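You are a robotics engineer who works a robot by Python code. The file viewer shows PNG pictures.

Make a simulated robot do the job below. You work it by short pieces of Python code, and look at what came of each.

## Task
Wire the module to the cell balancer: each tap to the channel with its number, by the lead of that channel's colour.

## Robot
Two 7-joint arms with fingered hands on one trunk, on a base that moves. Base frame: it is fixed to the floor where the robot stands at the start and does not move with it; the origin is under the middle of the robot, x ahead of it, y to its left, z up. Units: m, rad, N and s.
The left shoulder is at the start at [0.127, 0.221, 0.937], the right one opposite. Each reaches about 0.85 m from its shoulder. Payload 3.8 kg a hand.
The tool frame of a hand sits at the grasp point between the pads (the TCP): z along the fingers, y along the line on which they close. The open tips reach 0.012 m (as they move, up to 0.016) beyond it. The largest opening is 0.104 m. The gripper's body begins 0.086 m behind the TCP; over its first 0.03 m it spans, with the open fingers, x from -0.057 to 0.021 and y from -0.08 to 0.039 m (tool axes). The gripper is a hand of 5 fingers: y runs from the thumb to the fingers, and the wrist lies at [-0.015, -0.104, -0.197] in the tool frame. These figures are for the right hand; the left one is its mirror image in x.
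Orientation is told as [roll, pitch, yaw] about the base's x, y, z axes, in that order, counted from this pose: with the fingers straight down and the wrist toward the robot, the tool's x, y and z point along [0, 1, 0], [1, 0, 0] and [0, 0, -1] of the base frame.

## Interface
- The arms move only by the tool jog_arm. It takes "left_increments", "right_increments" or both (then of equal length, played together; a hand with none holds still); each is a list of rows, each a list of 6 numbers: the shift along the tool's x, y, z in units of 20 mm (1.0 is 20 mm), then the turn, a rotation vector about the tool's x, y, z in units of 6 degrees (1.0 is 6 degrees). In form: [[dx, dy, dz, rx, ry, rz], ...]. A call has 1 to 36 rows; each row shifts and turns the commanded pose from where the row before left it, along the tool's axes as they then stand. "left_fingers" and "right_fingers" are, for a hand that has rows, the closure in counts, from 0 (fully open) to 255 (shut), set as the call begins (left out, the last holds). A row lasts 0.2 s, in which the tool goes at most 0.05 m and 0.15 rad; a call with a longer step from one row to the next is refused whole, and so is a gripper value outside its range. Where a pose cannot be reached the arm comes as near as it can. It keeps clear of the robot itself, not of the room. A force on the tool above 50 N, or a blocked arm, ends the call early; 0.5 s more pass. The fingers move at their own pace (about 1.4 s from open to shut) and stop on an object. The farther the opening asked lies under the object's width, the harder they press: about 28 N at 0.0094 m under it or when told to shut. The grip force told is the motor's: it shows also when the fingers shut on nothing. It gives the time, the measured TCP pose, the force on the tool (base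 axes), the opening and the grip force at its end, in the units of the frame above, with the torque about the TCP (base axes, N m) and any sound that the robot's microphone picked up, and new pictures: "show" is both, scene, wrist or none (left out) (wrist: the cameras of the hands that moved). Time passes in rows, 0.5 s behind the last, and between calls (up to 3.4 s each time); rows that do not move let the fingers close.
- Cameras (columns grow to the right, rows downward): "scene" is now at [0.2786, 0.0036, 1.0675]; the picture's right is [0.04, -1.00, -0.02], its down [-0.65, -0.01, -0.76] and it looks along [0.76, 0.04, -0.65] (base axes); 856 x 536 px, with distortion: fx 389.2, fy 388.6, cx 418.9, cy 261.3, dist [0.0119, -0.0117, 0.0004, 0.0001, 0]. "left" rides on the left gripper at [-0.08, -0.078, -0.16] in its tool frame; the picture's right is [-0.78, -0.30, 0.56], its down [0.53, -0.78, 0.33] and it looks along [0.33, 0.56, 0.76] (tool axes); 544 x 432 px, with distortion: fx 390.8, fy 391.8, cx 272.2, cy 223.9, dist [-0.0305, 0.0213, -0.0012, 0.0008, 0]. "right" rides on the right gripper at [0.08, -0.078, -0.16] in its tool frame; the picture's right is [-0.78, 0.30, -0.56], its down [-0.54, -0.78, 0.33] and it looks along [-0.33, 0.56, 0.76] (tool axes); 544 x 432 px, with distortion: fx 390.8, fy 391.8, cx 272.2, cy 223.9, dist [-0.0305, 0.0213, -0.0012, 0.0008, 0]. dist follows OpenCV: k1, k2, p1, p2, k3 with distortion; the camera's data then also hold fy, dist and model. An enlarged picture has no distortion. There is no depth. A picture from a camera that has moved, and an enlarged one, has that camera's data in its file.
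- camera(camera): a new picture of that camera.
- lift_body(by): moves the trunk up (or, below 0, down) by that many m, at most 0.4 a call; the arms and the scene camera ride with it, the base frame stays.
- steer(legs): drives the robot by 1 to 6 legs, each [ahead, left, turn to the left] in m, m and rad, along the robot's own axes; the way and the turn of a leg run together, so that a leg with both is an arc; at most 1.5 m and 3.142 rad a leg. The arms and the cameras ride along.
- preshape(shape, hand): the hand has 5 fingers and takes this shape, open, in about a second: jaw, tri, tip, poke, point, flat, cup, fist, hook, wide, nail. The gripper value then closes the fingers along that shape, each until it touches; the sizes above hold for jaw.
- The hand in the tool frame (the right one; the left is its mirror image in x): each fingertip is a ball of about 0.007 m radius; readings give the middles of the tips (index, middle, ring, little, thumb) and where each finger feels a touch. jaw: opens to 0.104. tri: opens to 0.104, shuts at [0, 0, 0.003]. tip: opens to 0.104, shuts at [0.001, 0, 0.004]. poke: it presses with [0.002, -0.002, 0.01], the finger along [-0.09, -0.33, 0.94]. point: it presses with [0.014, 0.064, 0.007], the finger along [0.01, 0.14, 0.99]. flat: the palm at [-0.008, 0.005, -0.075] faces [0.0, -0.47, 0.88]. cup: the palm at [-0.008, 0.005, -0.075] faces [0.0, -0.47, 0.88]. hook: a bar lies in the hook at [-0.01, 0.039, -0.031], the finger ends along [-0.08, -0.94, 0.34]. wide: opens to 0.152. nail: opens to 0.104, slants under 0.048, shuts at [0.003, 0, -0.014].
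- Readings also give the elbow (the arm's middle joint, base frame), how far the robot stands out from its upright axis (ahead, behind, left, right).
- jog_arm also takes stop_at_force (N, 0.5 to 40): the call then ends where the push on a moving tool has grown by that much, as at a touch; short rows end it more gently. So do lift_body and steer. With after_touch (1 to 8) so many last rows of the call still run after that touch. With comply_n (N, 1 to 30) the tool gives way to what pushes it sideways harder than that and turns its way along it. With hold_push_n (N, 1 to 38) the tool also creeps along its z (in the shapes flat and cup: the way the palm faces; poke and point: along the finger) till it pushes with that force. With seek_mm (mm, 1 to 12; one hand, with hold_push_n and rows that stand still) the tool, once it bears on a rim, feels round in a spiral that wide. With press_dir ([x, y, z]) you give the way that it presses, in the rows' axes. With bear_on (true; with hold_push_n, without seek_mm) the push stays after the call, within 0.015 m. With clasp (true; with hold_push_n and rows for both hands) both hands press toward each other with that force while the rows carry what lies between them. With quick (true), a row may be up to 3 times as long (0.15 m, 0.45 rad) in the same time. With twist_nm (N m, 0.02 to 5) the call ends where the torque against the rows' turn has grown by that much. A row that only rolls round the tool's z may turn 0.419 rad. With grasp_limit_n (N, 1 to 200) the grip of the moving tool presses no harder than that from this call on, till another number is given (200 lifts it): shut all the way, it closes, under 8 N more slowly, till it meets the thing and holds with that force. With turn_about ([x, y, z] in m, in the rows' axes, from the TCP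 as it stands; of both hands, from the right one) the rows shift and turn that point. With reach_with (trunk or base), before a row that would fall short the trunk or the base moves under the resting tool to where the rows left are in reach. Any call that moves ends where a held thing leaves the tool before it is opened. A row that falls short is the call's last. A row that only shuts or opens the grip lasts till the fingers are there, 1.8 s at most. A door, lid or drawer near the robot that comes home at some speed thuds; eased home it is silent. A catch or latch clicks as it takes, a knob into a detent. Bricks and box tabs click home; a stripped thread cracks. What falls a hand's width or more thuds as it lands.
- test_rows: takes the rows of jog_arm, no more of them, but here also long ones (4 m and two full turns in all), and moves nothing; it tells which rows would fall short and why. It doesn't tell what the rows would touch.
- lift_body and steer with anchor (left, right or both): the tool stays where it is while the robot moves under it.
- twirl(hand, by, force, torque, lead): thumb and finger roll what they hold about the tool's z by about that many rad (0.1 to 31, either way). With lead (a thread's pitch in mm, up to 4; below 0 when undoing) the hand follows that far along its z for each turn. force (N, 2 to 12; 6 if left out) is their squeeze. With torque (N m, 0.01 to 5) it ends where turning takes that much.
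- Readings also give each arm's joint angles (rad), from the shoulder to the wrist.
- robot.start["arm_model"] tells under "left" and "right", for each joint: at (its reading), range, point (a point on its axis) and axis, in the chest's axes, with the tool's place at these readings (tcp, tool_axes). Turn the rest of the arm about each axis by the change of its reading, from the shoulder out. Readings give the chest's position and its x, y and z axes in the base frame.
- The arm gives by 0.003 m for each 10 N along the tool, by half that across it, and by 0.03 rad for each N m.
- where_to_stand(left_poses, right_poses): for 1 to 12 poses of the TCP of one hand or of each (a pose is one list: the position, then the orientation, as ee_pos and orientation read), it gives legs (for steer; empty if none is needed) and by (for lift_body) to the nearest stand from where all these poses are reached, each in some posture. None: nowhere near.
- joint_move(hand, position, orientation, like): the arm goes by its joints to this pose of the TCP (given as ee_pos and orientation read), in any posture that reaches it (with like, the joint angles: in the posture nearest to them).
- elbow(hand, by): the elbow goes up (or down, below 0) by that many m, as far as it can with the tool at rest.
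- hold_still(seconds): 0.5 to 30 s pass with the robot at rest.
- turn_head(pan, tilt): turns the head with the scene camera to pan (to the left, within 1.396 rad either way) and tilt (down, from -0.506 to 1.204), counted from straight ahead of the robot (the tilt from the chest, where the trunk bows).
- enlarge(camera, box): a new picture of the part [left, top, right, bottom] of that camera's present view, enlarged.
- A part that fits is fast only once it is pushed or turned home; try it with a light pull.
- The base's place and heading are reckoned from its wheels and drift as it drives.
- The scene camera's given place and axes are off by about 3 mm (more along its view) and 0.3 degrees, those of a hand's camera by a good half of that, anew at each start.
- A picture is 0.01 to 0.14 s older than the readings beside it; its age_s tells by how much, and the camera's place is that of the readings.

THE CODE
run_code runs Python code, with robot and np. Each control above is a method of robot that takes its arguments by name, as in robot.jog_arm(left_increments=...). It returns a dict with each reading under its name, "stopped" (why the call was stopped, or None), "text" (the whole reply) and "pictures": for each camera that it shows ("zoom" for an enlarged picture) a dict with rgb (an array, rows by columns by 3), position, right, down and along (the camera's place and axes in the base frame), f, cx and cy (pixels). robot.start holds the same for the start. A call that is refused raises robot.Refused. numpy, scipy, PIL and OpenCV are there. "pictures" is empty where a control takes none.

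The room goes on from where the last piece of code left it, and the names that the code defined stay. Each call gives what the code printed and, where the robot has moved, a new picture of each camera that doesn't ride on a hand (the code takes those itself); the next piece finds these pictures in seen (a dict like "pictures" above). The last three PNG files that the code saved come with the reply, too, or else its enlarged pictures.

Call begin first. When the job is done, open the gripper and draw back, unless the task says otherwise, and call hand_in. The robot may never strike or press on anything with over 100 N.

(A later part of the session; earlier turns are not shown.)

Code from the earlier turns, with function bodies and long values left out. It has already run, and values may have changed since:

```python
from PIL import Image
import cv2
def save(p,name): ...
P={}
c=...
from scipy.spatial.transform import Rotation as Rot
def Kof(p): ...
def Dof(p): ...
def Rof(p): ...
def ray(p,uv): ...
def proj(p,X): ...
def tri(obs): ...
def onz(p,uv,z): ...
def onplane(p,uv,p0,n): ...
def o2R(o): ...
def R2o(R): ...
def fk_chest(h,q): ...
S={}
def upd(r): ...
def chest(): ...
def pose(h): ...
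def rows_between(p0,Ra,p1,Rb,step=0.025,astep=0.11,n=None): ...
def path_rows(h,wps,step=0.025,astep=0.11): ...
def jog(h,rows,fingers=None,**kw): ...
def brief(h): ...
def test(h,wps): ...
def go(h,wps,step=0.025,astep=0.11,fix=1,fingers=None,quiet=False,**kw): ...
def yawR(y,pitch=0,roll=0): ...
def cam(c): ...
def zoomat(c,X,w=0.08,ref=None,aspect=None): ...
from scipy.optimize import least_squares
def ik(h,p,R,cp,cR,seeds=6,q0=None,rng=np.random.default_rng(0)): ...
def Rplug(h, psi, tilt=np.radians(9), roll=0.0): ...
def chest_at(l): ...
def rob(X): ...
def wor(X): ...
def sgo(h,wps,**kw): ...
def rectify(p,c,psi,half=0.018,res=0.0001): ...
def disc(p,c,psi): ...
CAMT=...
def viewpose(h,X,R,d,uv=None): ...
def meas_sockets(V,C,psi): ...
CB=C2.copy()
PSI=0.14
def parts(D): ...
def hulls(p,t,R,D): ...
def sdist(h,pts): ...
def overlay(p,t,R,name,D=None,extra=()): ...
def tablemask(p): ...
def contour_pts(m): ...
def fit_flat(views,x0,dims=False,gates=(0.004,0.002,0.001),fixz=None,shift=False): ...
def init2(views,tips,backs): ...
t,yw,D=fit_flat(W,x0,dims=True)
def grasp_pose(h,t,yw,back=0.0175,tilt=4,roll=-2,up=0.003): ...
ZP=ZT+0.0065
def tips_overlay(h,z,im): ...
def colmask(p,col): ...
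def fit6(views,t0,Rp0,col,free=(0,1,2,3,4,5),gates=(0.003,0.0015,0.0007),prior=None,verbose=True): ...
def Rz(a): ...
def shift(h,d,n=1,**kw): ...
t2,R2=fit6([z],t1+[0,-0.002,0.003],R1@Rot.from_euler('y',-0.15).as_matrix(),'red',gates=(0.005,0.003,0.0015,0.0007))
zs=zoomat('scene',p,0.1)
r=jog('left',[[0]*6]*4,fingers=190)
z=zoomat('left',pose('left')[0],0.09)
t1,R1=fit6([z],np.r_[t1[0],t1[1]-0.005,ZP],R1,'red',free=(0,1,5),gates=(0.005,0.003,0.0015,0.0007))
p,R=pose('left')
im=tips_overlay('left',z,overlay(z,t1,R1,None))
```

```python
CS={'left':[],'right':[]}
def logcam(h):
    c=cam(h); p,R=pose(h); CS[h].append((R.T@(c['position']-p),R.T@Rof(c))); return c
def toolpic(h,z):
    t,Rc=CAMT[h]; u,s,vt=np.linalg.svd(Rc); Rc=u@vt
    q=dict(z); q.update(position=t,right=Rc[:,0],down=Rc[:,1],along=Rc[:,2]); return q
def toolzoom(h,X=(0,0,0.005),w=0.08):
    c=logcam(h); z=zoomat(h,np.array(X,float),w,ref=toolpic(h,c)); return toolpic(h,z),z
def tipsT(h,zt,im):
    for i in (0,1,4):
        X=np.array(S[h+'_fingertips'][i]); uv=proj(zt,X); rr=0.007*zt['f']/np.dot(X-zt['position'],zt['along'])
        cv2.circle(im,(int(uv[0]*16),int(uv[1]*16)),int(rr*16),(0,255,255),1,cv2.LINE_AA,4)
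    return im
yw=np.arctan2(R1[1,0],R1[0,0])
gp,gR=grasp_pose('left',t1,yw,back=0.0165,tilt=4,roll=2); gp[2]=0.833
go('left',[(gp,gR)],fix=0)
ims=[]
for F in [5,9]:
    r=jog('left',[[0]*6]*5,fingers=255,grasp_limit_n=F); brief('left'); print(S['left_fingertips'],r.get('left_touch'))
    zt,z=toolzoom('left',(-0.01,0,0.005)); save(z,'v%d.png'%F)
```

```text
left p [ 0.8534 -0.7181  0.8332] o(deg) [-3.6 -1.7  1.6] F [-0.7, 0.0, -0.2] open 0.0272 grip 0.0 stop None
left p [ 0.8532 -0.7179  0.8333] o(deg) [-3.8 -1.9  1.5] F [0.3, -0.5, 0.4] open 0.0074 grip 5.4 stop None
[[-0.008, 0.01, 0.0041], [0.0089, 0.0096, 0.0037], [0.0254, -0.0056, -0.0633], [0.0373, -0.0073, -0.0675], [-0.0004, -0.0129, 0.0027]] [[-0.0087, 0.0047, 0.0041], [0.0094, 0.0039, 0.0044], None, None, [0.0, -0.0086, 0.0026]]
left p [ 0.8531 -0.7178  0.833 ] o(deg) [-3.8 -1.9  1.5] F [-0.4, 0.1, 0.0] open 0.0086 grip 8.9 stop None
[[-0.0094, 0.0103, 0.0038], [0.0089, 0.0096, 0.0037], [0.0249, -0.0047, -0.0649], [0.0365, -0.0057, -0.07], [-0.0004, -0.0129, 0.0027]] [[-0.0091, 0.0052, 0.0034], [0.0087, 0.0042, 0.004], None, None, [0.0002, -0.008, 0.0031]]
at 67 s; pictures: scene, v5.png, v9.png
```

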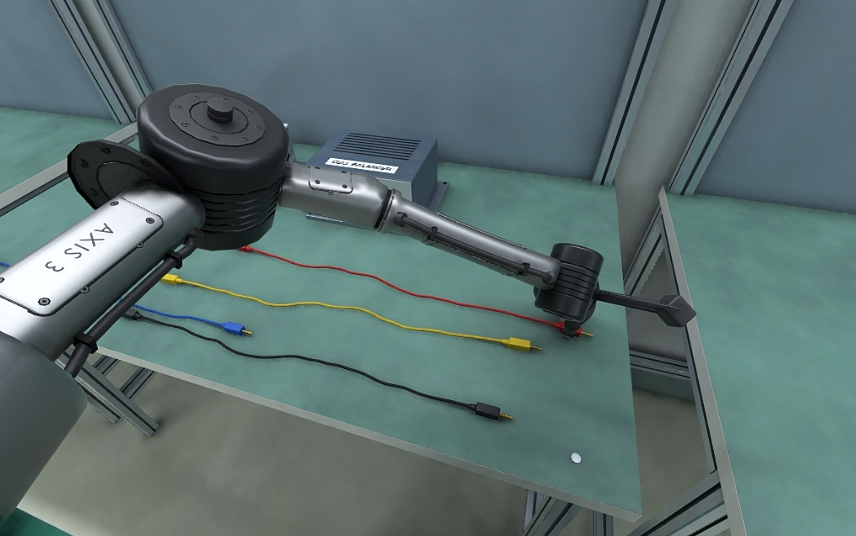

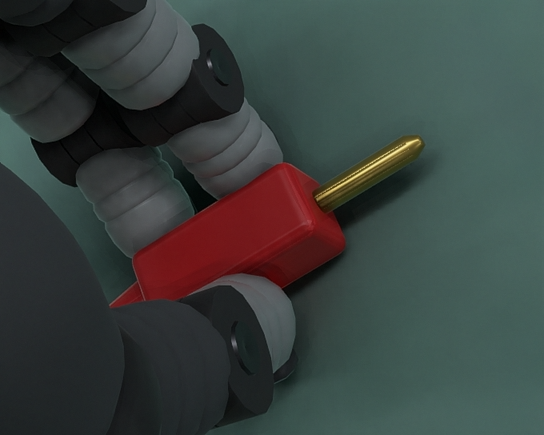

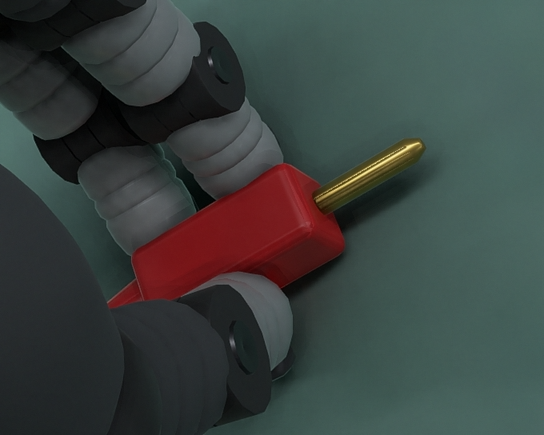

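```python
def inhand(h,col,t0=None,Rp0=None,free=(0,1,4,5),name='ih.png',gates=(0.003,0.0015,0.0007)):
    s=1 if h=='right' else -1
    zt,z=toolzoom(h,(s*0.01,0,0.005))
    if t0 is None:
        a=np.array([s*np.cos(0.07),0,np.sin(0.07)]); up=np.array([s*np.sin(0.07),0,-np.cos(0.07)])
        Rp0=np.array([a,np.cross(up,a),up]).T; t0=np.array([s*0.0165,-0.0015,0.0085])
    tt,RR=fit6([zt],t0,Rp0,col,free=free,gates=gates,verbose=False)
    print('in hand: face',(tt*1000).round(1),'tip',((tt+RR[:,0]*0.018)*1000).round(1),'axis',RR[:,0].round(3))
    im=tipsT(h,zt,overlay(zt,tt,RR,None))
    if name: Image.fromarray(im).save(name)
    return tt,RR,zt
tt,RR,zt=inhand('left','red',name='v0.png')
r=jog('left',[[0]*6]*3,fingers=255,grasp_limit_n=12); brief('left'); print(S['left_fingertips'],r.get('left_touch'))
tt,RR,zt=inhand('left','red',name='v1.png')
r=shift('left',[0,0,0.04],n=5); brief('left'); print(S['left_fingertips'],r.get('left_touch'))
tt,RR,zt=inhand('left','red',name='v2.png')
```

```text
in hand: face [-16.4  -0.6   8.5] tip [-34.3  -0.3   9.7] axis [-0.997  0.019  0.069]
left p [ 0.8531 -0.7178  0.8332] o(deg) [-3.8 -1.9  1.5] F [-0.7, 0.4, 1.2] open 0.0073 grip 12.0 stop None
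[[-0.0094, 0.0103, 0.0038], [0.0084, 0.0099, 0.0036], [0.0252, -0.0042, -0.0641], [0.0365, -0.0057, -0.07], [0.0003, -0.012, 0.0026]] [[-0.0087, 0.0052, 0.0043], [0.009, 0.0052, 0.0048], None, None, [0.0, -0.0075, 0.0025]]
in hand: face [-16.4  -0.8   8.5] tip [-34.3  -0.9   9.6] axis [-0.998 -0.002  0.062]
left p [ 0.8535 -0.7162  0.8635] o(deg) [-3.7 -1.9  1.5] F [-0.1, 0.5, 0.0] open 0.0 grip 7.2 stop stopped in row 6 (left hand): the held thing left the tool; the commanded pose is now the measured one
[[-0.0095, 0.0054, 0.0043], [0.0092, 0.0042, 0.0037], [0.0246, -0.0071, -0.0557], [0.036, -0.0093, -0.0619], [-0.0001, -0.0074, 0.0033]] None
in hand: face [-9.9 -0.4  8. ] tip [-22.2   5.2  19.9] axis [-0.685  0.307  0.661]
at 70 s; pictures: scene, v0.png, v1.png, v2.png
```

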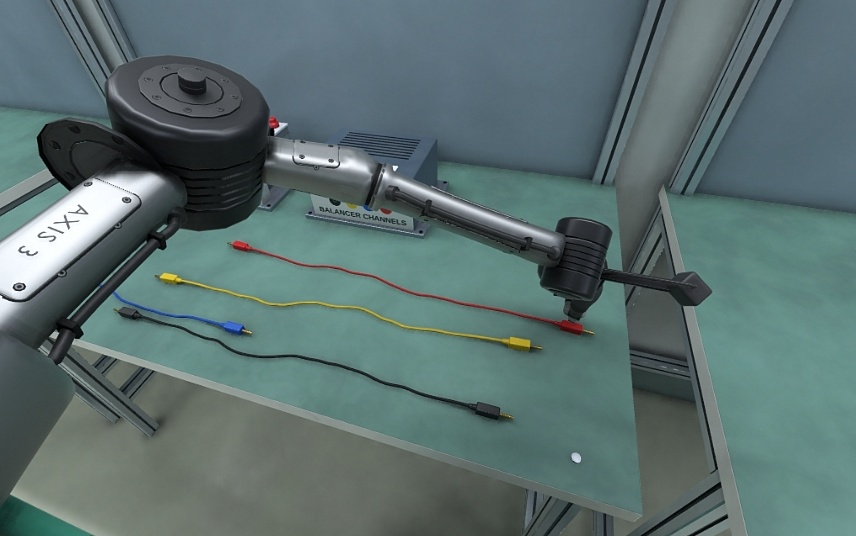

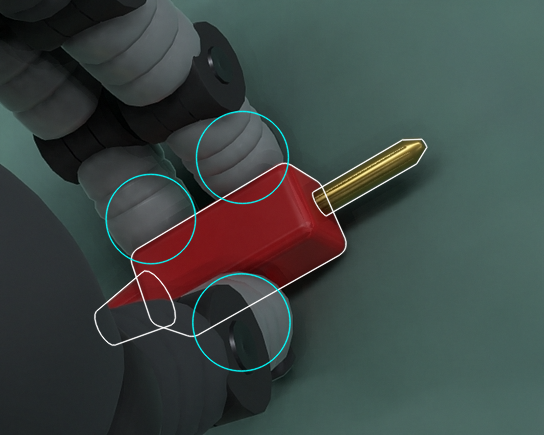

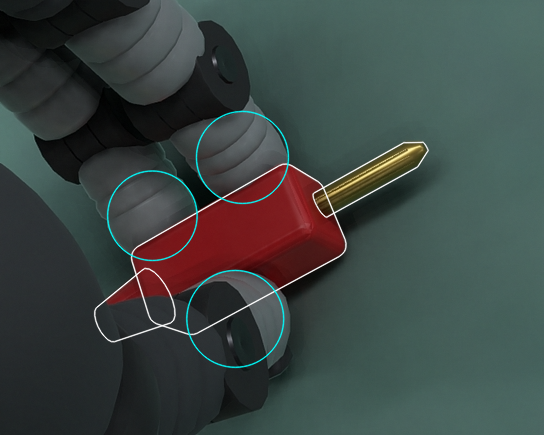

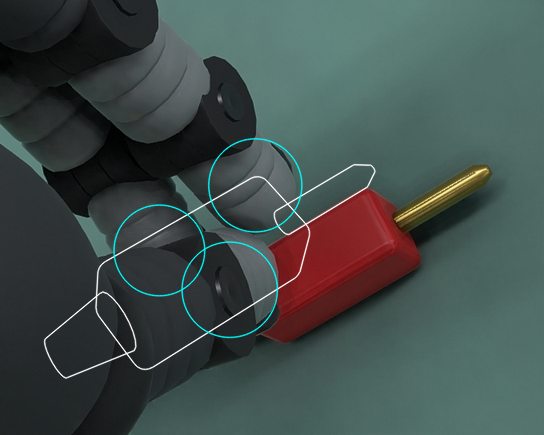

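```python
r=jog('left',[[0]*6]*3,fingers=195)
z=zoomat('left',t1,0.09)
t1,R1=fit6([z],np.r_[t1[0],t1[1]-0.001,ZP],R1,'red',free=(0,1,5),gates=(0.005,0.003,0.0015,0.0007))
overlay(z,t1,R1,'v0.png')
yw=np.arctan2(R1[1,0],R1[0,0])
gp,gR=grasp_pose('left',t1,yw,back=0.0165,tilt=1.5,roll=1); print(gp)
go('left',[(np.r_[gp[:2],0.845],gR),(np.r_[gp[:2],0.836],gR)],fix=0)
def flat_in_tool(h,col,t,Rp,name=None):
    p,R=pose(h); zt,z=toolzoom(h,R.T@(t-p),0.09)
    tt,RR=fit6([zt],R.T@(np.r_[t[:2],ZP]-p),R.T@Rp,col,free=(0,1,5),gates=(0.004,0.002,0.0007),verbose=False)
    print('flat in tool: face',(tt*1000).round(1),'axis',RR[:,0].round(3))
    im=tipsT(h,zt,overlay(zt,tt,RR,None))
    if name: Image.fromarray(im).save(name)
    return tt,RR
tt,RR=flat_in_tool('left','red',t1,R1,'v1.png'); print(S['left_fingertips'])
```

```text
fit6 [ 0.8589 -0.7352  0.8255] axis [ 0.0688 -0.9976  0.    ] rms 0.237 291
[ 0.8582 -0.7186  0.8322]
left p [ 0.8566 -0.7171  0.836 ] o(deg) [-1.7 -1.   4.2] F [-0.3, -0.2, 0.1] open 0.0225 grip 0.0 stop None
flat in tool: face [-17.7  -1.7  11. ] axis [-1.    -0.005  0.029]
[[-0.0092, 0.0194, 0.0045], [0.0081, 0.0192, 0.0046], [0.0246, -0.0071, -0.0557], [0.0364, -0.0079, -0.0624], [0.0002, -0.0203, 0.0027]]
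at 72 s; pictures: scene, v0.png, v1.png
```

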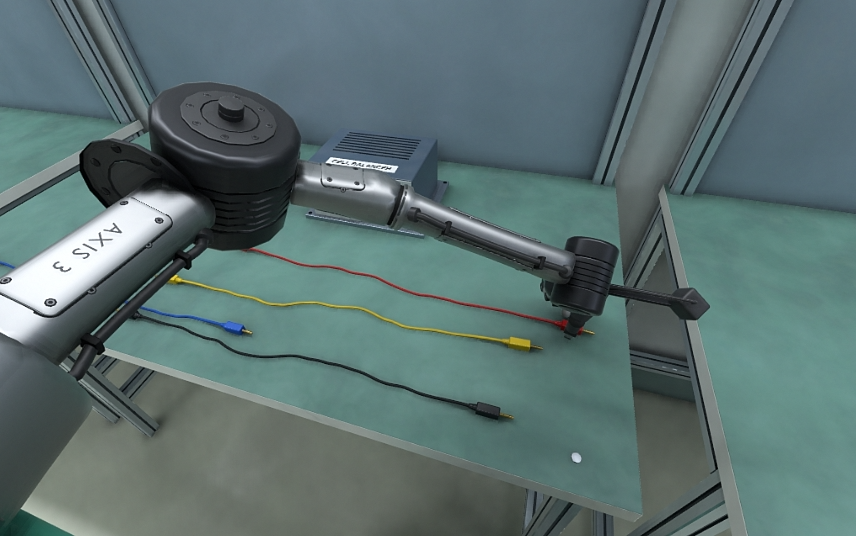

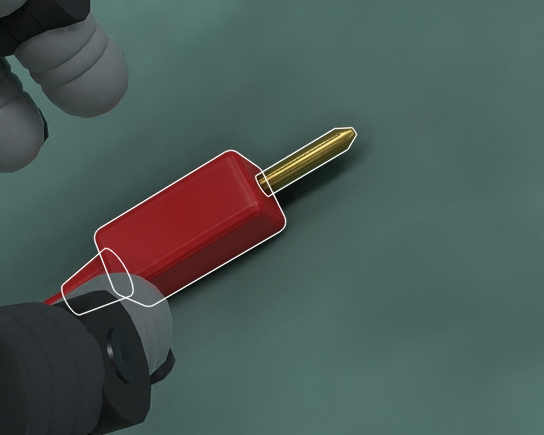

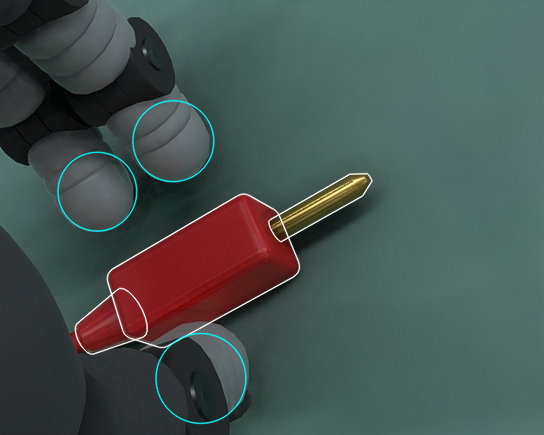

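```python
r=jog('left',[[0.001/0.02*-1,-0.0005/0.02,0,0,0,0],[0]*6],fingers=210); brief('left')
p,R=pose('left')
r=jog('left',rows_between(p,R,p+[0,0,-0.008],R,step=0.0005),stop_at_force=3); brief('left'); print(S['left_fingertips'],r.get('left_touch'))
r=jog('left',[[0]*6]*6,hold_push_n=4); brief('left'); print(S['left_fingertips'],r.get('left_touch'))
r=jog('left',[[0]*6]*6,fingers=255,grasp_limit_n=6,hold_push_n=3); brief('left'); print(S['left_fingertips'],r.get('left_touch'))
tt,RR=flat_in_tool('left','red',t1,R1,'v1.png')
```

```text
left p [ 0.8567 -0.72    0.8366] o(deg) [-1.7 -1.   4.2] F [0.3, -0.4, -0.3] open 0.0186 grip 0.2 stop None
left p [ 0.858  -0.7191  0.8321] o(deg) [-1.7 -1.   4.2] F [-0.8, 0.0, 1.5] open 0.0182 grip 0.0 stop stopped in row 13 (left hand): the force on the tool changed by as much as was asked; the commanded pose now lies on the row's line, as far along as the tool got
[[-0.009, 0.0164, 0.0037], [0.0083, 0.0177, 0.004], [0.0246, -0.0071, -0.0557], [0.0364, -0.0079, -0.0624], [0.0004, -0.0171, 0.0028]] [None, None, None, None, [-0.0027, -0.0208, 0.0111]]
left p [ 0.8582 -0.7193  0.8319] o(deg) [-1.7 -1.   4.2] F [0.3, -0.9, 3.6] open 0.0196 grip 0.0 stop None
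[[-0.009, 0.0164, 0.0037], [0.0089, 0.0158, 0.0037], [0.0246, -0.0071, -0.0557], [0.0364, -0.0079, -0.0624], [0.0004, -0.0171, 0.0028]] [None, None, None, None, [-0.0049, -0.0193, 0.0116]]
left p [ 0.8575 -0.7194  0.832 ] o(deg) [-1.7 -1.   4.2] F [-0.7, 1.2, 3.0] open 0.0074 grip 5.7 stop None
[[-0.0087, 0.0092, 0.0041], [0.009, 0.0119, 0.0038], [0.0234, -0.0072, -0.063], [0.0363, -0.0072, -0.0681], [0.0006, -0.0133, 0.003]] [[-0.009, 0.005, 0.0046], [0.0094, 0.0059, 0.0045], None, None, [-0.0006, -0.0119, 0.0057]]
flat in tool: face [-14.8  -1.4   6.9] axis [-0.999 -0.044  0.029]
at 79 s; pictures: scene, v1.png
```

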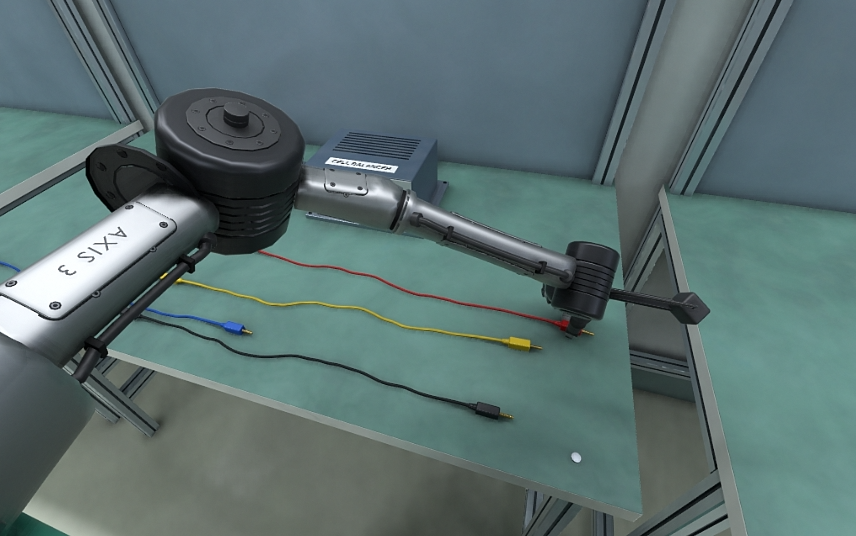

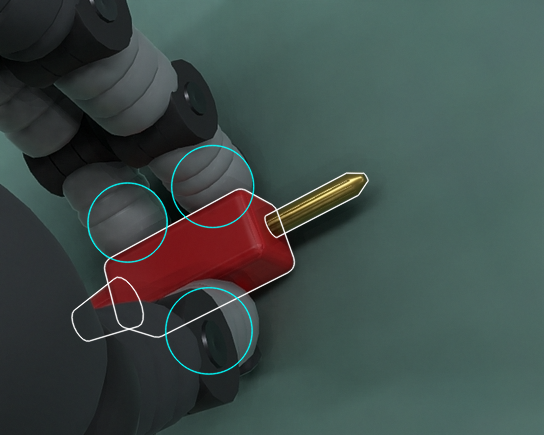

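```python
r=shift('left',[0,0,0.006],n=3); brief('left'); print(S['left_fingertips'],r.get('left_touch'))
t0=np.array([-0.0148,-0.0014,0.006])
tt,RR,zt=inhand('left','red',t0,RR,name='v0.png')
if not r['stopped']:
    r=shift('left',[0,0,0.034],n=5); brief('left'); print(S['left_fingertips'],r.get('left_touch'))
    tt,RR,zt=inhand('left','red',tt,RR,name='v1.png')
    r=upd(robot.hold_still(seconds=3)); brief('left')
    tt,RR,zt=inhand('left','red',tt,RR,name='v2.png')
```

```text
left p [ 0.8549 -0.7192  0.8369] o(deg) [-1.7 -1.   4.2] F [0.1, -0.4, 0.1] open 0.0074 grip 5.8 stop None
[[-0.0087, 0.0092, 0.0041], [0.0078, 0.0113, 0.004], [0.0248, -0.0047, -0.0663], [0.0368, -0.0062, -0.0698], [0.0, -0.0142, 0.0032]] [[-0.0085, 0.0043, 0.0038], [0.009, 0.0058, 0.0038], None, None, [-0.0003, -0.008, 0.0034]]
in hand: face [-15.1  -2.    6. ] tip [-33.1  -2.9   6.2] axis [-0.998 -0.054  0.011]
left p [ 0.8564 -0.7213  0.8702] o(deg) [-1.7 -1.   4.2] F [-0.3, 0.6, 0.5] open 0.0074 grip 6.0 stop None
[[-0.0087, 0.0092, 0.0041], [0.0078, 0.0113, 0.004], [0.0248, -0.0047, -0.0663], [0.0368, -0.0062, -0.0698], [0.0, -0.0142, 0.0032]] [[-0.0095, 0.0051, 0.0034], [0.0089, 0.0059, 0.0044], None, None, [0.0009, -0.0082, 0.0028]]
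in hand: face [-14.9  -1.7   6. ] tip [-32.8  -2.7   5.7] axis [-0.998 -0.057 -0.018]
left p [ 0.8567 -0.7213  0.8703] o(deg) [-1.7 -1.   4.2] F [0.2, 0.6, -0.1] open 0.0074 grip 5.9 stop None
in hand: face [-14.8  -1.7   6. ] tip [-32.8  -2.7   5.7] axis [-0.998 -0.057 -0.019]
at 85 s; pictures: scene, v0.png, v1.png, v2.png
```

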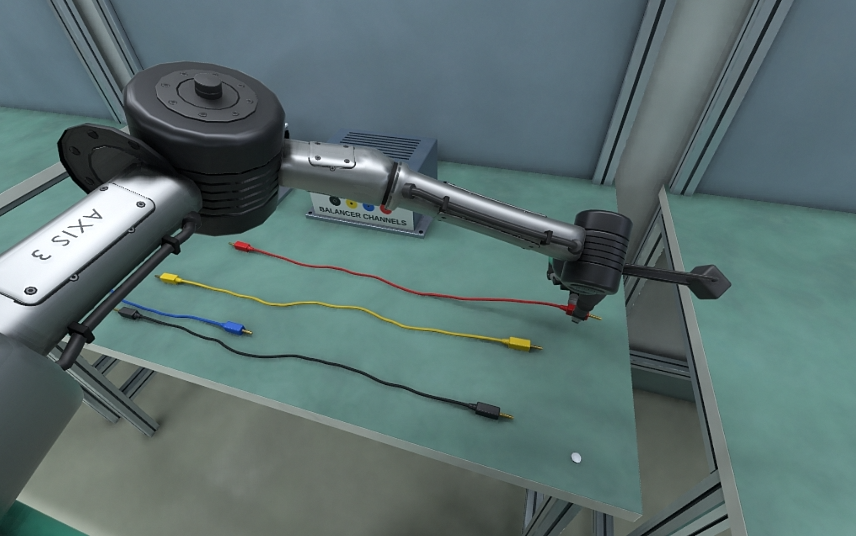

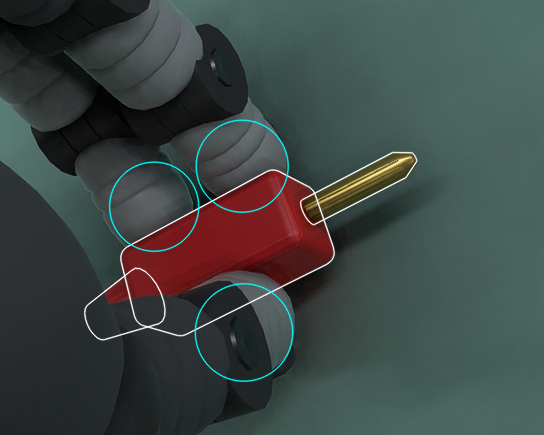

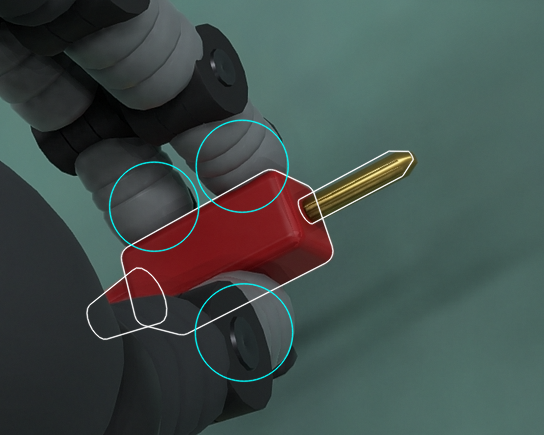

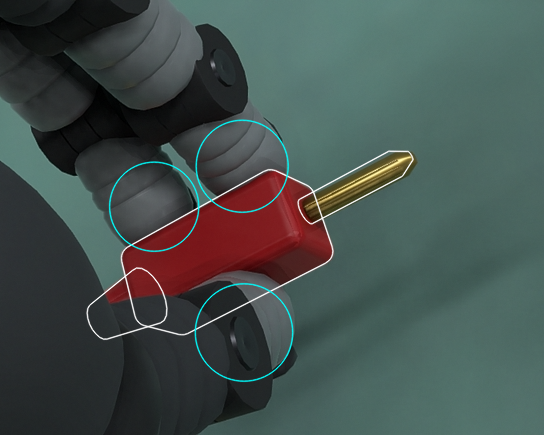

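```python
ZT=0.820; ZP=0.8265
CB[:,2]=0.876
def plug_target(face,psi,tt,RR,roll=0.0,pitch=0.0):
    Rw=Rz(psi)@Rot.from_euler('y',-pitch).as_matrix()@Rot.from_euler('x',roll).as_matrix()
    R=Rw@RR.T
    return np.array(face)-R@tt,R
def nvec(psi): return np.array([np.cos(psi),np.sin(psi),0])
def lvec(psi): return np.array([-np.sin(psi),np.cos(psi),0])
tp,tR=plug_target(CB[3]-nvec(PSI)*(0.018+0.03),PSI,tt,RR); print(tp,np.degrees(R2o(tR)))
wps=[(np.array([0.86,-0.62,0.885]),yawR(0.6)),(np.array([0.86,-0.48,0.885]),yawR(1.3)),(tp,tR)]
print(test('left',wps))
sgo('left',wps,step=0.015,astep=0.06,fix=0)
print(S['left_joint angles'],S['left_elbow'])
tt,RR,zt=inhand('left','red',tt,RR,name='v1.png')
```

```text
[ 0.8928 -0.3561  0.8823] [  1.0512  -1.1788 101.3002]
every row is in reach
left fingertips at the last pose, as now bent (base frame): [[0.9, -0.343, 0.881], [0.883, -0.346, 0.881], [0.871, -0.365, 0.951], [0.859, -0.369, 0.955], [0.896, -0.369, 0.882]]
left p [ 0.8935 -0.3572  0.8847] o(deg) [  1.4  -1.5 100.9] F [0.6, 0.6, -0.3] open 0.0085 grip 5.9 stop None
[1.676, 0.332, -1.918, 0.843, 1.239, -1.681, 2.133] [0.5941, -0.3884, 1.157]
in hand: face [-14.2  -1.7   6. ] tip [-32.1  -3.1   5.3] axis [-0.996 -0.077 -0.038]
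at 91 s; pictures: scene, v1.png
```

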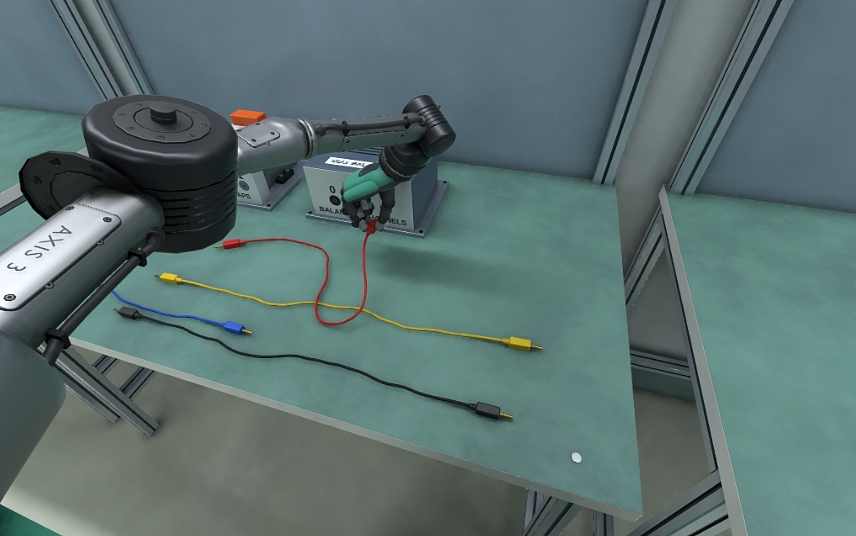

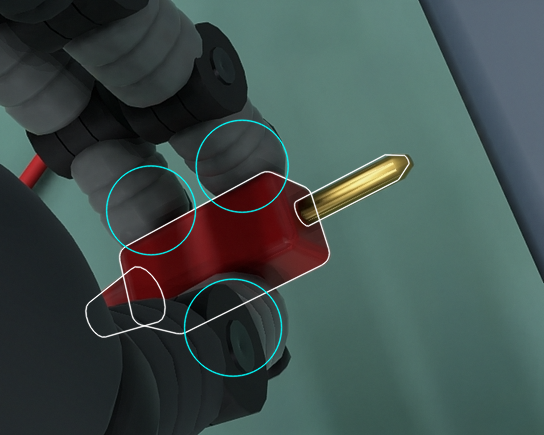

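```python
def campose(h,X,az,el,d,phi,uv,psi=None):
    # camera sits at az (to the left of straight behind, rad), el above, distance d from X; phi rolls about the line of sight
    psi=PSI if psi is None else psi
    w=-nvec(psi)*np.cos(az)*np.cos(el)+lvec(psi)*np.sin(az)*np.cos(el)+np.array([0,0,np.sin(el)])
    t,Rc=CAMT[h]; v=Rc@np.array([(uv[0]-272.2)/390.8,(uv[1]-223.9)/391.8,1]); v/=np.linalg.norm(v)
    s=1 if h=='right' else -1
    def fr(a,b):
        b=b-a*np.dot(a,b); b/=np.linalg.norm(b); return np.array([a,b,np.cross(a,b)]).T
    R=Rot.from_rotvec(-w*phi).as_matrix()@fr(-w,np.array([0,0,1.]))@fr(v,np.array([s*1.,0,0])).T
    return np.array(X)+w*d-R@t,R
def handpts(h,p,R):
    s=1 if h=='right' else -1
    b=np.array([[s*x,y,z] for x in(-0.058,0.028) for y in(-0.06,0.045) for z in(-0.129,0.0)]+[[s*0.08,-0.078,-0.16],[-s*0.015,-0.104,-0.197]])
    return p+b@R.T
cp,cR=chest()
for az,el in [(-60,15),(-60,25)]:
  for phi in [-120,-90,-60,-30,0,30]:
    p,R=campose('right',CB[3],np.radians(az),np.radians(el),0.42,np.radians(phi),(200,150))
    hp=handpts('right',p,R); sc,q=ik('right',p,R,cp,cR,2,q0=S['right_joint angles'])
    print(az,el,phi,p.round(3),np.degrees(R2o(R)).round(0),'minz',hp[:,2].min().round(3),'wrist',hp[-1].round(2),round(sc,2),q.round(1),(cp+cR@fk_chest('right',q)[2][3]).round(2))
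```

```text
-60 15 -120 [ 0.938 -0.592  0.937] [-31. -28.  98.] minz 0.896 wrist [ 0.87 -0.78  1.04] 0.92 [ 1.3  0.5 -1.4  1.3 -1.   0.4  1.7] [ 0.65 -1.02  1.08]
-60 15 -90 [ 0.924 -0.597  0.9  ] [  2. -36.  72.] minz 0.863 wrist [ 0.88 -0.79  1.  ] 0.92 [ 1.3  0.5 -1.5  1.2 -0.6  0.4  1.8] [ 0.65 -1.02  1.07]
-60 15 -60 [ 0.896 -0.593  0.874] [ 36. -31.  44.] minz 0.814 wrist [ 0.87 -0.8   0.95] 0.44 [ 1.6  0.4 -2.1  1.2 -2.3 -0.5 -1.9] [ 0.67 -1.    1.13]
-60 15 -30 [ 0.859 -0.581  0.865] [ 62. -15.  26.] minz 0.8 wrist [ 0.83 -0.8   0.91] -0.24 [ 0.7  0.4 -0.8  1.4 -1.6  0.5 -3. ] [ 0.57 -1.01  0.95]
-60 15 0 [ 0.826 -0.564  0.876] [82.  6. 16.] minz 0.814 wrist [ 0.78 -0.78  0.9 ] 0.69 [ 0.5  0.3 -0.6  1.4  1.6 -0.6  0.4] [ 0.52 -0.98  0.92]
-60 15 30 [ 0.803 -0.547  0.903] [100.  30.  14.] minz 0.811 wrist [ 0.74 -0.76  0.91] 0.8 [ 0.5  0.4 -0.8  1.6  1.4 -0.3  1.2] [ 0.52 -1.01  0.92]
-60 25 -120 [ 0.943 -0.579  0.976] [-26. -19.  96.] minz 0.945 wrist [ 0.89 -0.74  1.12] -0.56 [-1.2  2.6  1.   1.6  2.9 -0.2 -1.6] [ 0.66 -1.04  1.23]
-60 25 -90 [ 0.927 -0.589  0.942] [  2. -26.  71.] minz 0.913 wrist [ 0.89 -0.77  1.07] 0.82 [ 1.6  0.5 -1.7  1.2 -0.7  0.4  2.1] [ 0.67 -1.    1.14]
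-60 25 -60 [ 0.897 -0.589  0.917] [ 32. -22.  46.] minz 0.867 wrist [ 0.87 -0.78  1.03] 0.75 [ 0.9  0.4 -0.8  1.3  1.5 -0.8 -0.3] [ 0.62 -0.99  0.99]
-60 25 -30 [ 0.86  -0.579  0.909] [56. -8. 27.] minz 0.854 wrist [ 0.83 -0.78  0.99] 0.76 [ 0.8  0.4 -0.7  1.4  1.4 -0.7  0.3] [ 0.58 -0.99  0.96]
-60 25 0 [ 0.827 -0.56   0.919] [74. 12. 15.] minz 0.855 wrist [ 0.79 -0.77  0.98] 0.9 [ 0.8  0.5 -0.9  1.6  1.3 -0.5  1. ] [ 0.58 -1.03  0.97]
-60 25 30 [ 0.806 -0.539  0.944] [91. 35.  9.] minz 0.87 wrist [ 0.74 -0.75  0.99] -0.52 [-1.2  2.6  0.8  1.9  2.5  0.3  1.4] [ 0.66 -1.04  1.23]
at 91 s; pictures: none, as the robot has not moved
```

```python
upd(robot.preshape(shape='fist',hand='right'))
vp,vR=campose('right',CB[3],np.radians(-60),np.radians(18),0.42,np.radians(-100),(200,150)); print(vp,handpts('right',vp,vR)[:,2].min())
sgo('right',[(vp+[-0.03,-0.1,0.1],vR),(vp,vR)],fix=0)
print(S['right_joint angles'],S['right_elbow'])
c=logcam('right'); save(c,'v0.png')
z=zoomat('right',CB[3]-nvec(PSI)*0.03,0.13); P['r1']=z
p,R=pose('left'); overlay(z,p+R@tt,R@RR,'v1.png',extra=CB)
```

```text
[ 0.9318 -0.594   0.9242] 0.8885473547889507
NOT MOVED: right hand would fall short: row 9, 10, 11, 12 (row 9: joint 1, 5 at its end (1 is at the shoulder); short by 0.015 m and 0.052 rad; another posture of the arm reaches the last pose; with reach_with the robot looks for a place from which the rows are in reach)
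right fingertips at the last pose, as now bent (base frame): [[0.913, -0.626, 0.965], [0.927, -0.629, 0.967], [0.94, -0.638, 0.97], [0.95, -0.642, 0.976], [0.91, -0.581, 0.949]]
Traceback (most recent call last):
  File "code31", line 4, in <module>
    sgo('right',[(vp+[-0.03,-0.1,0.1],vR),(vp,vR)],fix=0)
    ~~~^^^^^^^^^^^^^^^^^^^^^^^^^^^^^^^^^^^^^^^^^^^^^^^^^^
  File "code13", line 6, in sgo
    print('NOT MOVED:',t); raise RuntimeError('out of reach')
                           ^^^^^^^^^^^^^^^^^^^^^^^^^^^^^^^^^^
RuntimeError: out of reach
at 93 s; pictures: scene
```

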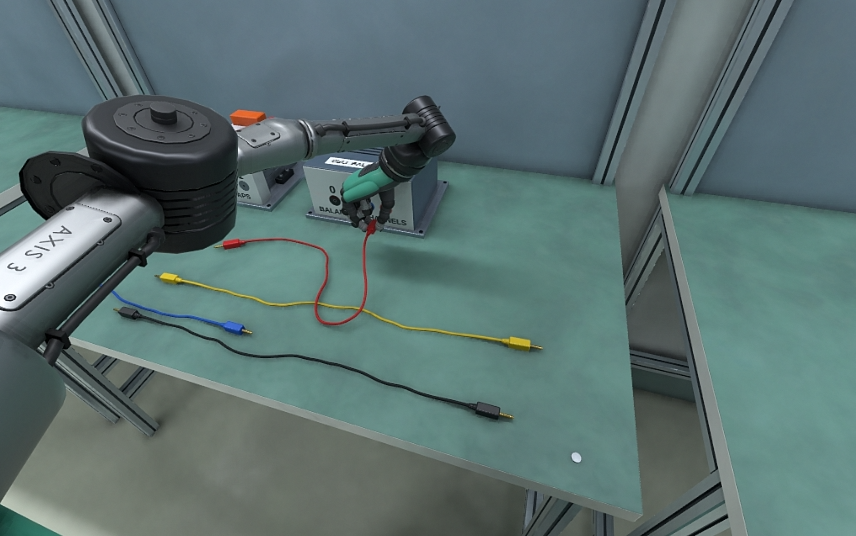

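```python
mid=vp+[-0.04,-0.26,0.22]
sc,q=ik('right',mid,vR,cp,cR,1,q0=[1.3,0.5,-1.4,1.3,-0.8,0.4,1.7]); print(sc,q)
r=upd(robot.joint_move(hand='right',position=[float(x) for x in mid],orientation=[float(x) for x in R2o(vR)],like=[float(x) for x in q])); brief('right'); print(S['right_joint angles'],S['right_elbow']); brief('left')
sgo('right',[(vp,vR)],fix=0)
print(S['right_joint angles'],S['right_elbow'])
c=logcam('right'); save(c,'v0.png')
z=zoomat('right',CB[3]-nvec(PSI)*0.03,0.13); P['r1']=z
p,R=pose('left'); overlay(z,p+R@tt,R@RR,'v1.png',extra=CB)
```

```text
0.9217342357569482 [ 1.6513  1.2057 -1.2884  1.5915 -0.6853  0.9489  2.0575]
right p [ 0.8919 -0.8542  1.1442] o(deg) [ -9.1 -32.1  80.9] F [-0.3, 0.3, 0.7] open 0.0002 grip 0.0 stop None
[1.595, 1.199, -1.229, 1.59, -0.705, 0.956, 2.066] [0.5568, -1.176, 1.1721]
left p [ 0.8932 -0.3551  0.8839] o(deg) [  1.3  -1.4 101. ] F [0.1, -0.6, 0.3] open 0.0081 grip 6.1 stop None
right p [ 0.9327 -0.595   0.9224] o(deg) [ -9.6 -32.   80.7] F [0.3, 0.0, -0.6] open 0.0002 grip 0.0 stop None
[1.314, 0.503, -1.4, 1.239, -0.904, 0.452, 1.929] [0.6525, -1.0127, 1.0816]
at 100 s; pictures: scene, v0.png, v1.png
```

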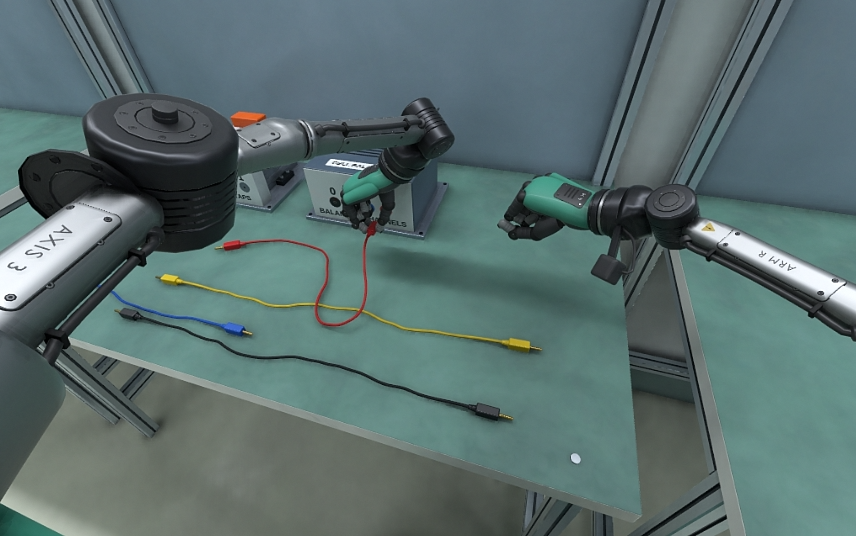

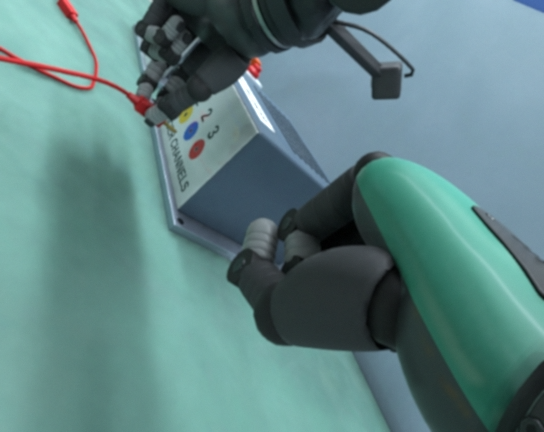

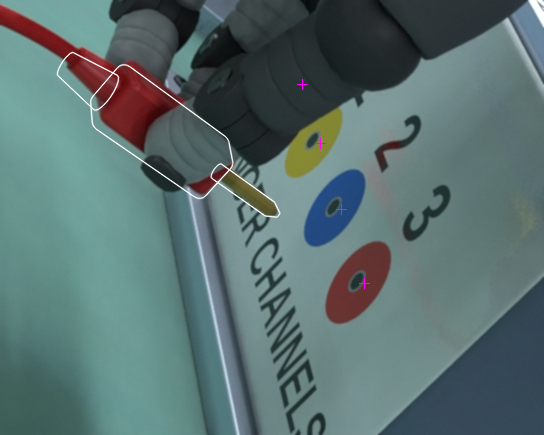

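```python
def upright(p,X,w=0.08,Wd=800,H=560):
    o=np.array(p['position']);a=np.array(X)-o;d=np.linalg.norm(a);a/=d
    r=np.cross(a,[0,0,1.]);r/=np.linalg.norm(r);dn=np.cross(a,r);f=Wd*d/w
    yy,xx=np.mgrid[:H,:Wd]
    D=a+((xx-Wd/2)/f)[...,None]*r+((yy-H/2)/f)[...,None]*dn
    Dc=D@Rof(p); K=Kof(p)
    u=(Dc[...,0]/Dc[...,2]*K[0,0]+K[0,2]).astype(np.float32);v=(Dc[...,1]/Dc[...,2]*K[1,1]+K[1,2]).astype(np.float32)
    return dict(rgb=cv2.remap(np.asarray(p['rgb']).astype(np.uint8),u,v,cv2.INTER_CUBIC),position=o,right=r,down=dn,along=a,f=f,cx=Wd/2,cy=H/2)
def side(h,X,w=0.08):
    return upright(zoomat(h,X,w*1.3),X,w)
tp,tR=plug_target(CB[3]-nvec(PSI)*(0.018+0.010),PSI,tt,RR)
go('left',[(tp,tR)],step=0.005,fix=0)
u1=side('right',CB[3]-nvec(PSI)*0.028,0.1); save(u1,'v0.png')
p,R=pose('left'); overlay(u1,p+R@tt,R@RR,'v1.png',extra=CB)
tt,RR,zt=inhand('left','red',tt,RR,name='v2.png')
```

```text
left p [ 0.9131 -0.3518  0.8844] o(deg) [  1.8  -1.5 102.4] F [-0.9, 0.4, 0.1] open 0.0092 grip 5.7 stop None
in hand: face [-11.4  -1.4   6.1] tip [-28.9  -4.1   2.5] axis [-0.968 -0.148 -0.203]
at 102 s; pictures: scene, v0.png, v1.png, v2.png
```

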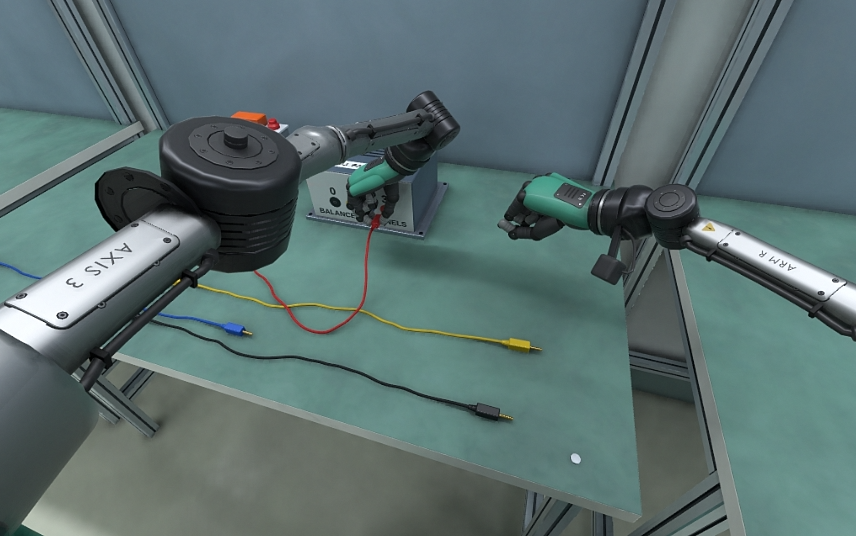

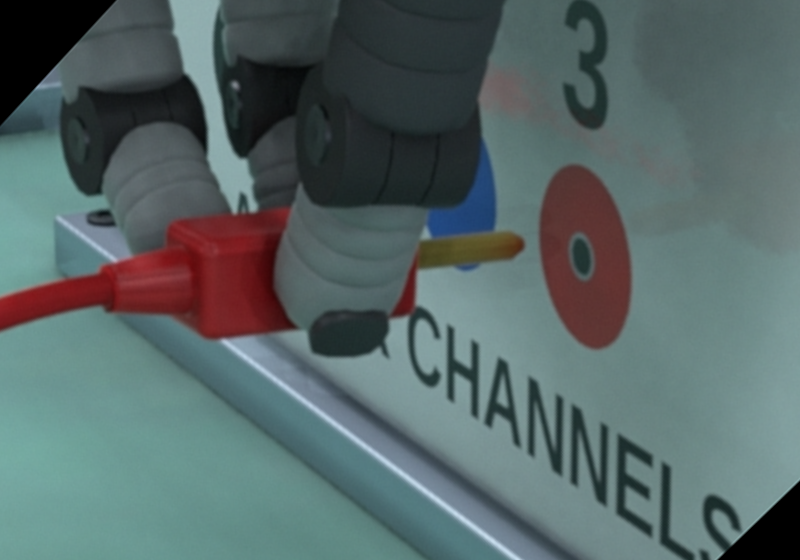

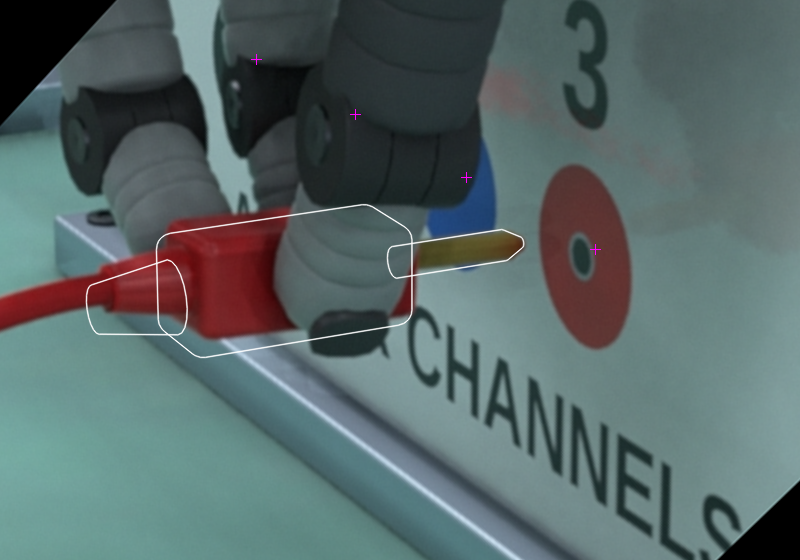

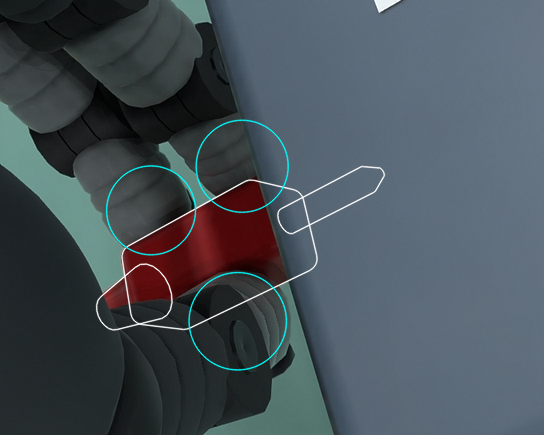

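```python
def frame_from_axis(a,up):
    a=np.array(a,float);a/=np.linalg.norm(a);up=np.array(up,float);up=up-a*np.dot(a,up);up/=np.linalg.norm(up)
    return np.array([a,np.cross(up,a),up]).T
tt=np.array([-0.0142,-0.0017,0.006]); RR=frame_from_axis([-0.996,-0.077,-0.038],[0,-0.017,-1])
def refine(h,tt,RR,zt,u,tip,rel,yc=None):
    p,R=pose(h)
    A=np.array([[0.018,0,0],[-0.030,0,0]]); ref=proj(zt,tt+A@RR.T)
    B=np.array([[0.018,0,0],[-0.040,0,0]]); obs=np.array([tip,rel],float)
    tc=S[h+'_fingertips']
    if yc is None: yc=-0.0016
    def un(x): return tt+x[:3]/1000,RR@Rot.from_rotvec([0,x[3],x[4]]).as_matrix()
    def res(x):
        t,Q=un(x); a=(proj(zt,t+A@Q.T)-ref).ravel()*0.18/zt['f']*1000/0.2
        b=proj(u,p+(t+B@Q.T)@R.T)-obs; sc=np.dot(p-u['position'],u['along'])/u['f']*1000
        g=t-Q[:,0]*0.015
        return np.r_[a,(b[0]-b[1])*sc/0.3,b[0]*sc/2.5,(g[1]-yc)*1000/0.6,(g[2]-0.0055)*1000/1.0]
    s=least_squares(res,np.zeros(5)); t,Q=un(s.x)
    ax=R@Q[:,0]
    print('refined face',(t*1000).round(1),'axis',Q[:,0].round(3),'res',s.fun.round(1),'| world yaw',np.degrees(np.arctan2(ax[1],ax[0])-PSI).round(1),'pitch',np.degrees(np.arcsin(ax[2])).round(1))
    return t,Q
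def offset(u,C,tip,sock,gap=None,lat=None):
    # tip relative to the socket, in mm: (gap in front, to the left, up), one of gap/lat assumed
    X=onplane(u,sock,C,nvec(PSI))
    if lat is None: T=onplane(u,tip,X-nvec(PSI)*gap,nvec(PSI))
    else: T=onplane(u,tip,X+lvec(PSI)*lat,lvec(PSI))
    d=T-X; return np.array([-d@nvec(PSI),d@lvec(PSI),d[2]])*1000
tt,RR=refine('left',tt,RR,zt,u1,(523,244),(105,286))
p,R=pose('left'); d=p+R@(tt+RR[:,0]*0.018)-CB[3]; print('model tip rel',-d@nvec(PSI),d@lvec(PSI),d[2])
print(offset(u1,CB[3],(523,244),(582,257),lat=0),offset(u1,CB[3],(523,244),(582,257),gap=0.010))
```

```text
refined face [-14.   -1.3   7. ] axis [-0.998 -0.053  0.022] res [ 2.2 -0.8 -2.3  1.2  0.9 -1.  -0.4  0.6  1.8  1.2] | world yaw 1.4 pitch -3.1
model tip rel 0.010258479446769168 0.0025222039638608555 -9.597597262245294e-05
[ 8.7279 -0.      3.017 ] [10.     -2.3391  3.875 ]
at 102 s; pictures: none, as the robot has not moved
```

```python
def tipw(h,tt,RR):
    p,R=pose(h); return p+R@(tt+RR[:,0]*0.018),R@RR[:,0]
def rel(h,C):
    T,a=tipw(h,tt,RR); d=T-C
    print('model: gap %.1f left %.1f up %.1f  yaw %.1f pitch %.1f'%(-d@nvec(PSI)*1e3,d@lvec(PSI)*1e3,d[2]*1e3,np.degrees(np.arctan2(a[1],a[0])-PSI),np.degrees(np.arcsin(a[2]))),'F(fwd,left,up)',(Rz(PSI).T@np.array(S[h+'_wrist_force'])).round(1),'open',S[h+'_opening'],'|',(S['stopped'] or '')[:60])
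def adjust(h,fwd=0,left=0,up=0,level=False,n=2,**kw):
    p,R=pose(h); T,a=tipw(h,tt,RR); R2=R
    if level:
        ax=np.cross(a,nvec(PSI)); R2=Rot.from_rotvec(ax).as_matrix()@R
    T2=T+Rz(PSI)@np.array([fwd,left,up])/1000
    p2=T2-R2@(tt+RR[:,0]*0.018)
    return jog(h,rows_between(p,R,p2,R2,n=n)+[[0]*6],**kw)
def creep(h,dist,F,step=0.0006):
    p,R=pose(h); n=int(min(36,np.ceil(abs(dist)/step)))
    r=jog(h,rows_between(p,R,p+nvec(PSI)*dist,R,n=n),stop_at_force=F)
    for l in r['text'].split('\n'):
        if 'sound' in l or 'click' in l: print(l)
    return r
adjust('left',up=-3.0,level=True); rel('left',CB[3])
adjust('left',fwd=5); rel('left',CB[3])
u2=side('right',CB[3]-nvec(PSI)*0.02,0.08); save(u2,'v0.png')
```

```text
model: gap 10.3 left 2.3 up -3.0  yaw -0.0 pitch -0.2 F(fwd,left,up) [-0.4  0.4  0.4] open 0.0092 | 
model: gap 5.3 left 2.4 up -3.6  yaw 0.0 pitch -0.3 F(fwd,left,up) [ 0.2  0.4 -0.2] open 0.0092 |
at 103 s; pictures: scene, v0.png
```

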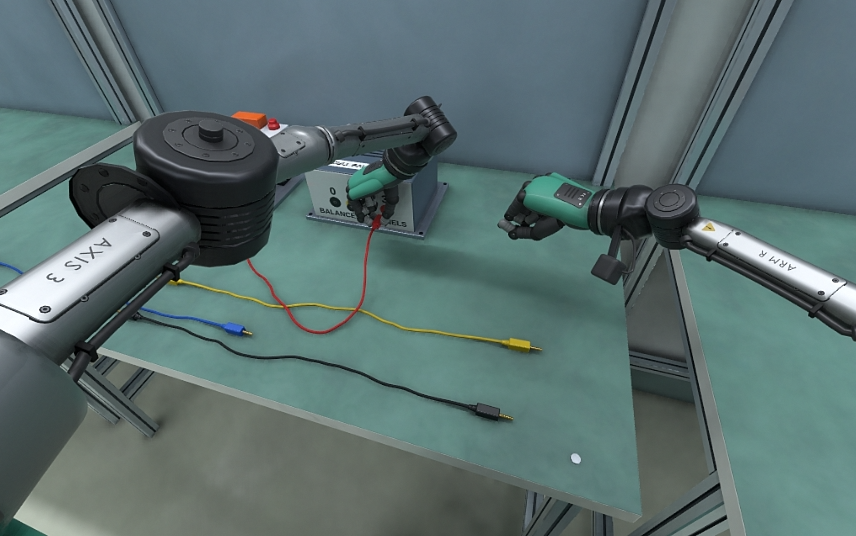

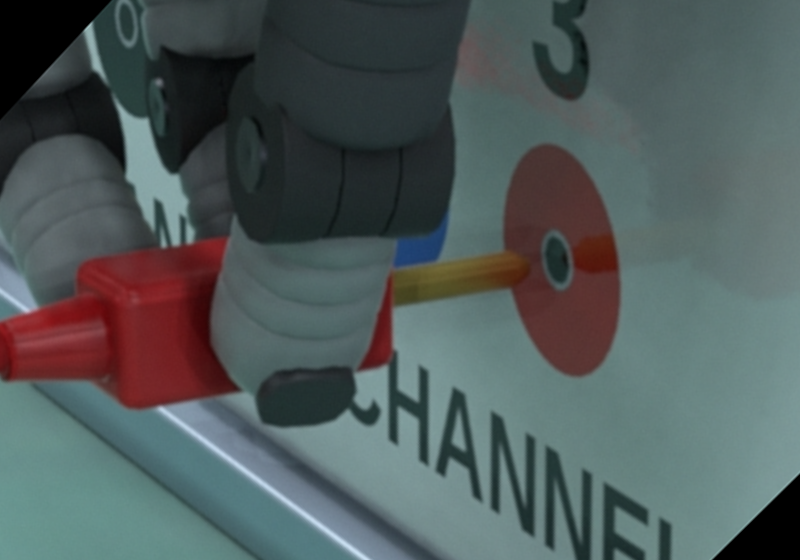

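```python
adjust('left',left=-0.6); rel('left',CB[3])
r=creep('left',0.012,2.5); rel('left',CB[3]); print(r.get('left_touch'))
u3=side('right',CB[3]-nvec(PSI)*0.02,0.08); save(u3,'v0.png')
```

```text
model: gap 5.0 left 1.3 up -5.6  yaw 0.0 pitch -0.3 F(fwd,left,up) [-0.5  0.1 -0.3] open 0.0092 | 
model: gap -2.5 left 1.5 up -3.3  yaw 0.0 pitch -0.3 F(fwd,left,up) [-1.8 -0.  -0.2] open 0.0086 | stopped in row 17 (left hand): the force on the tool changed
[[-0.0096, 0.0043, 0.0047], [0.0088, 0.0053, 0.0041], None, None, [0.0005, -0.0083, 0.0034]]
at 108 s; pictures: scene, v0.png
```

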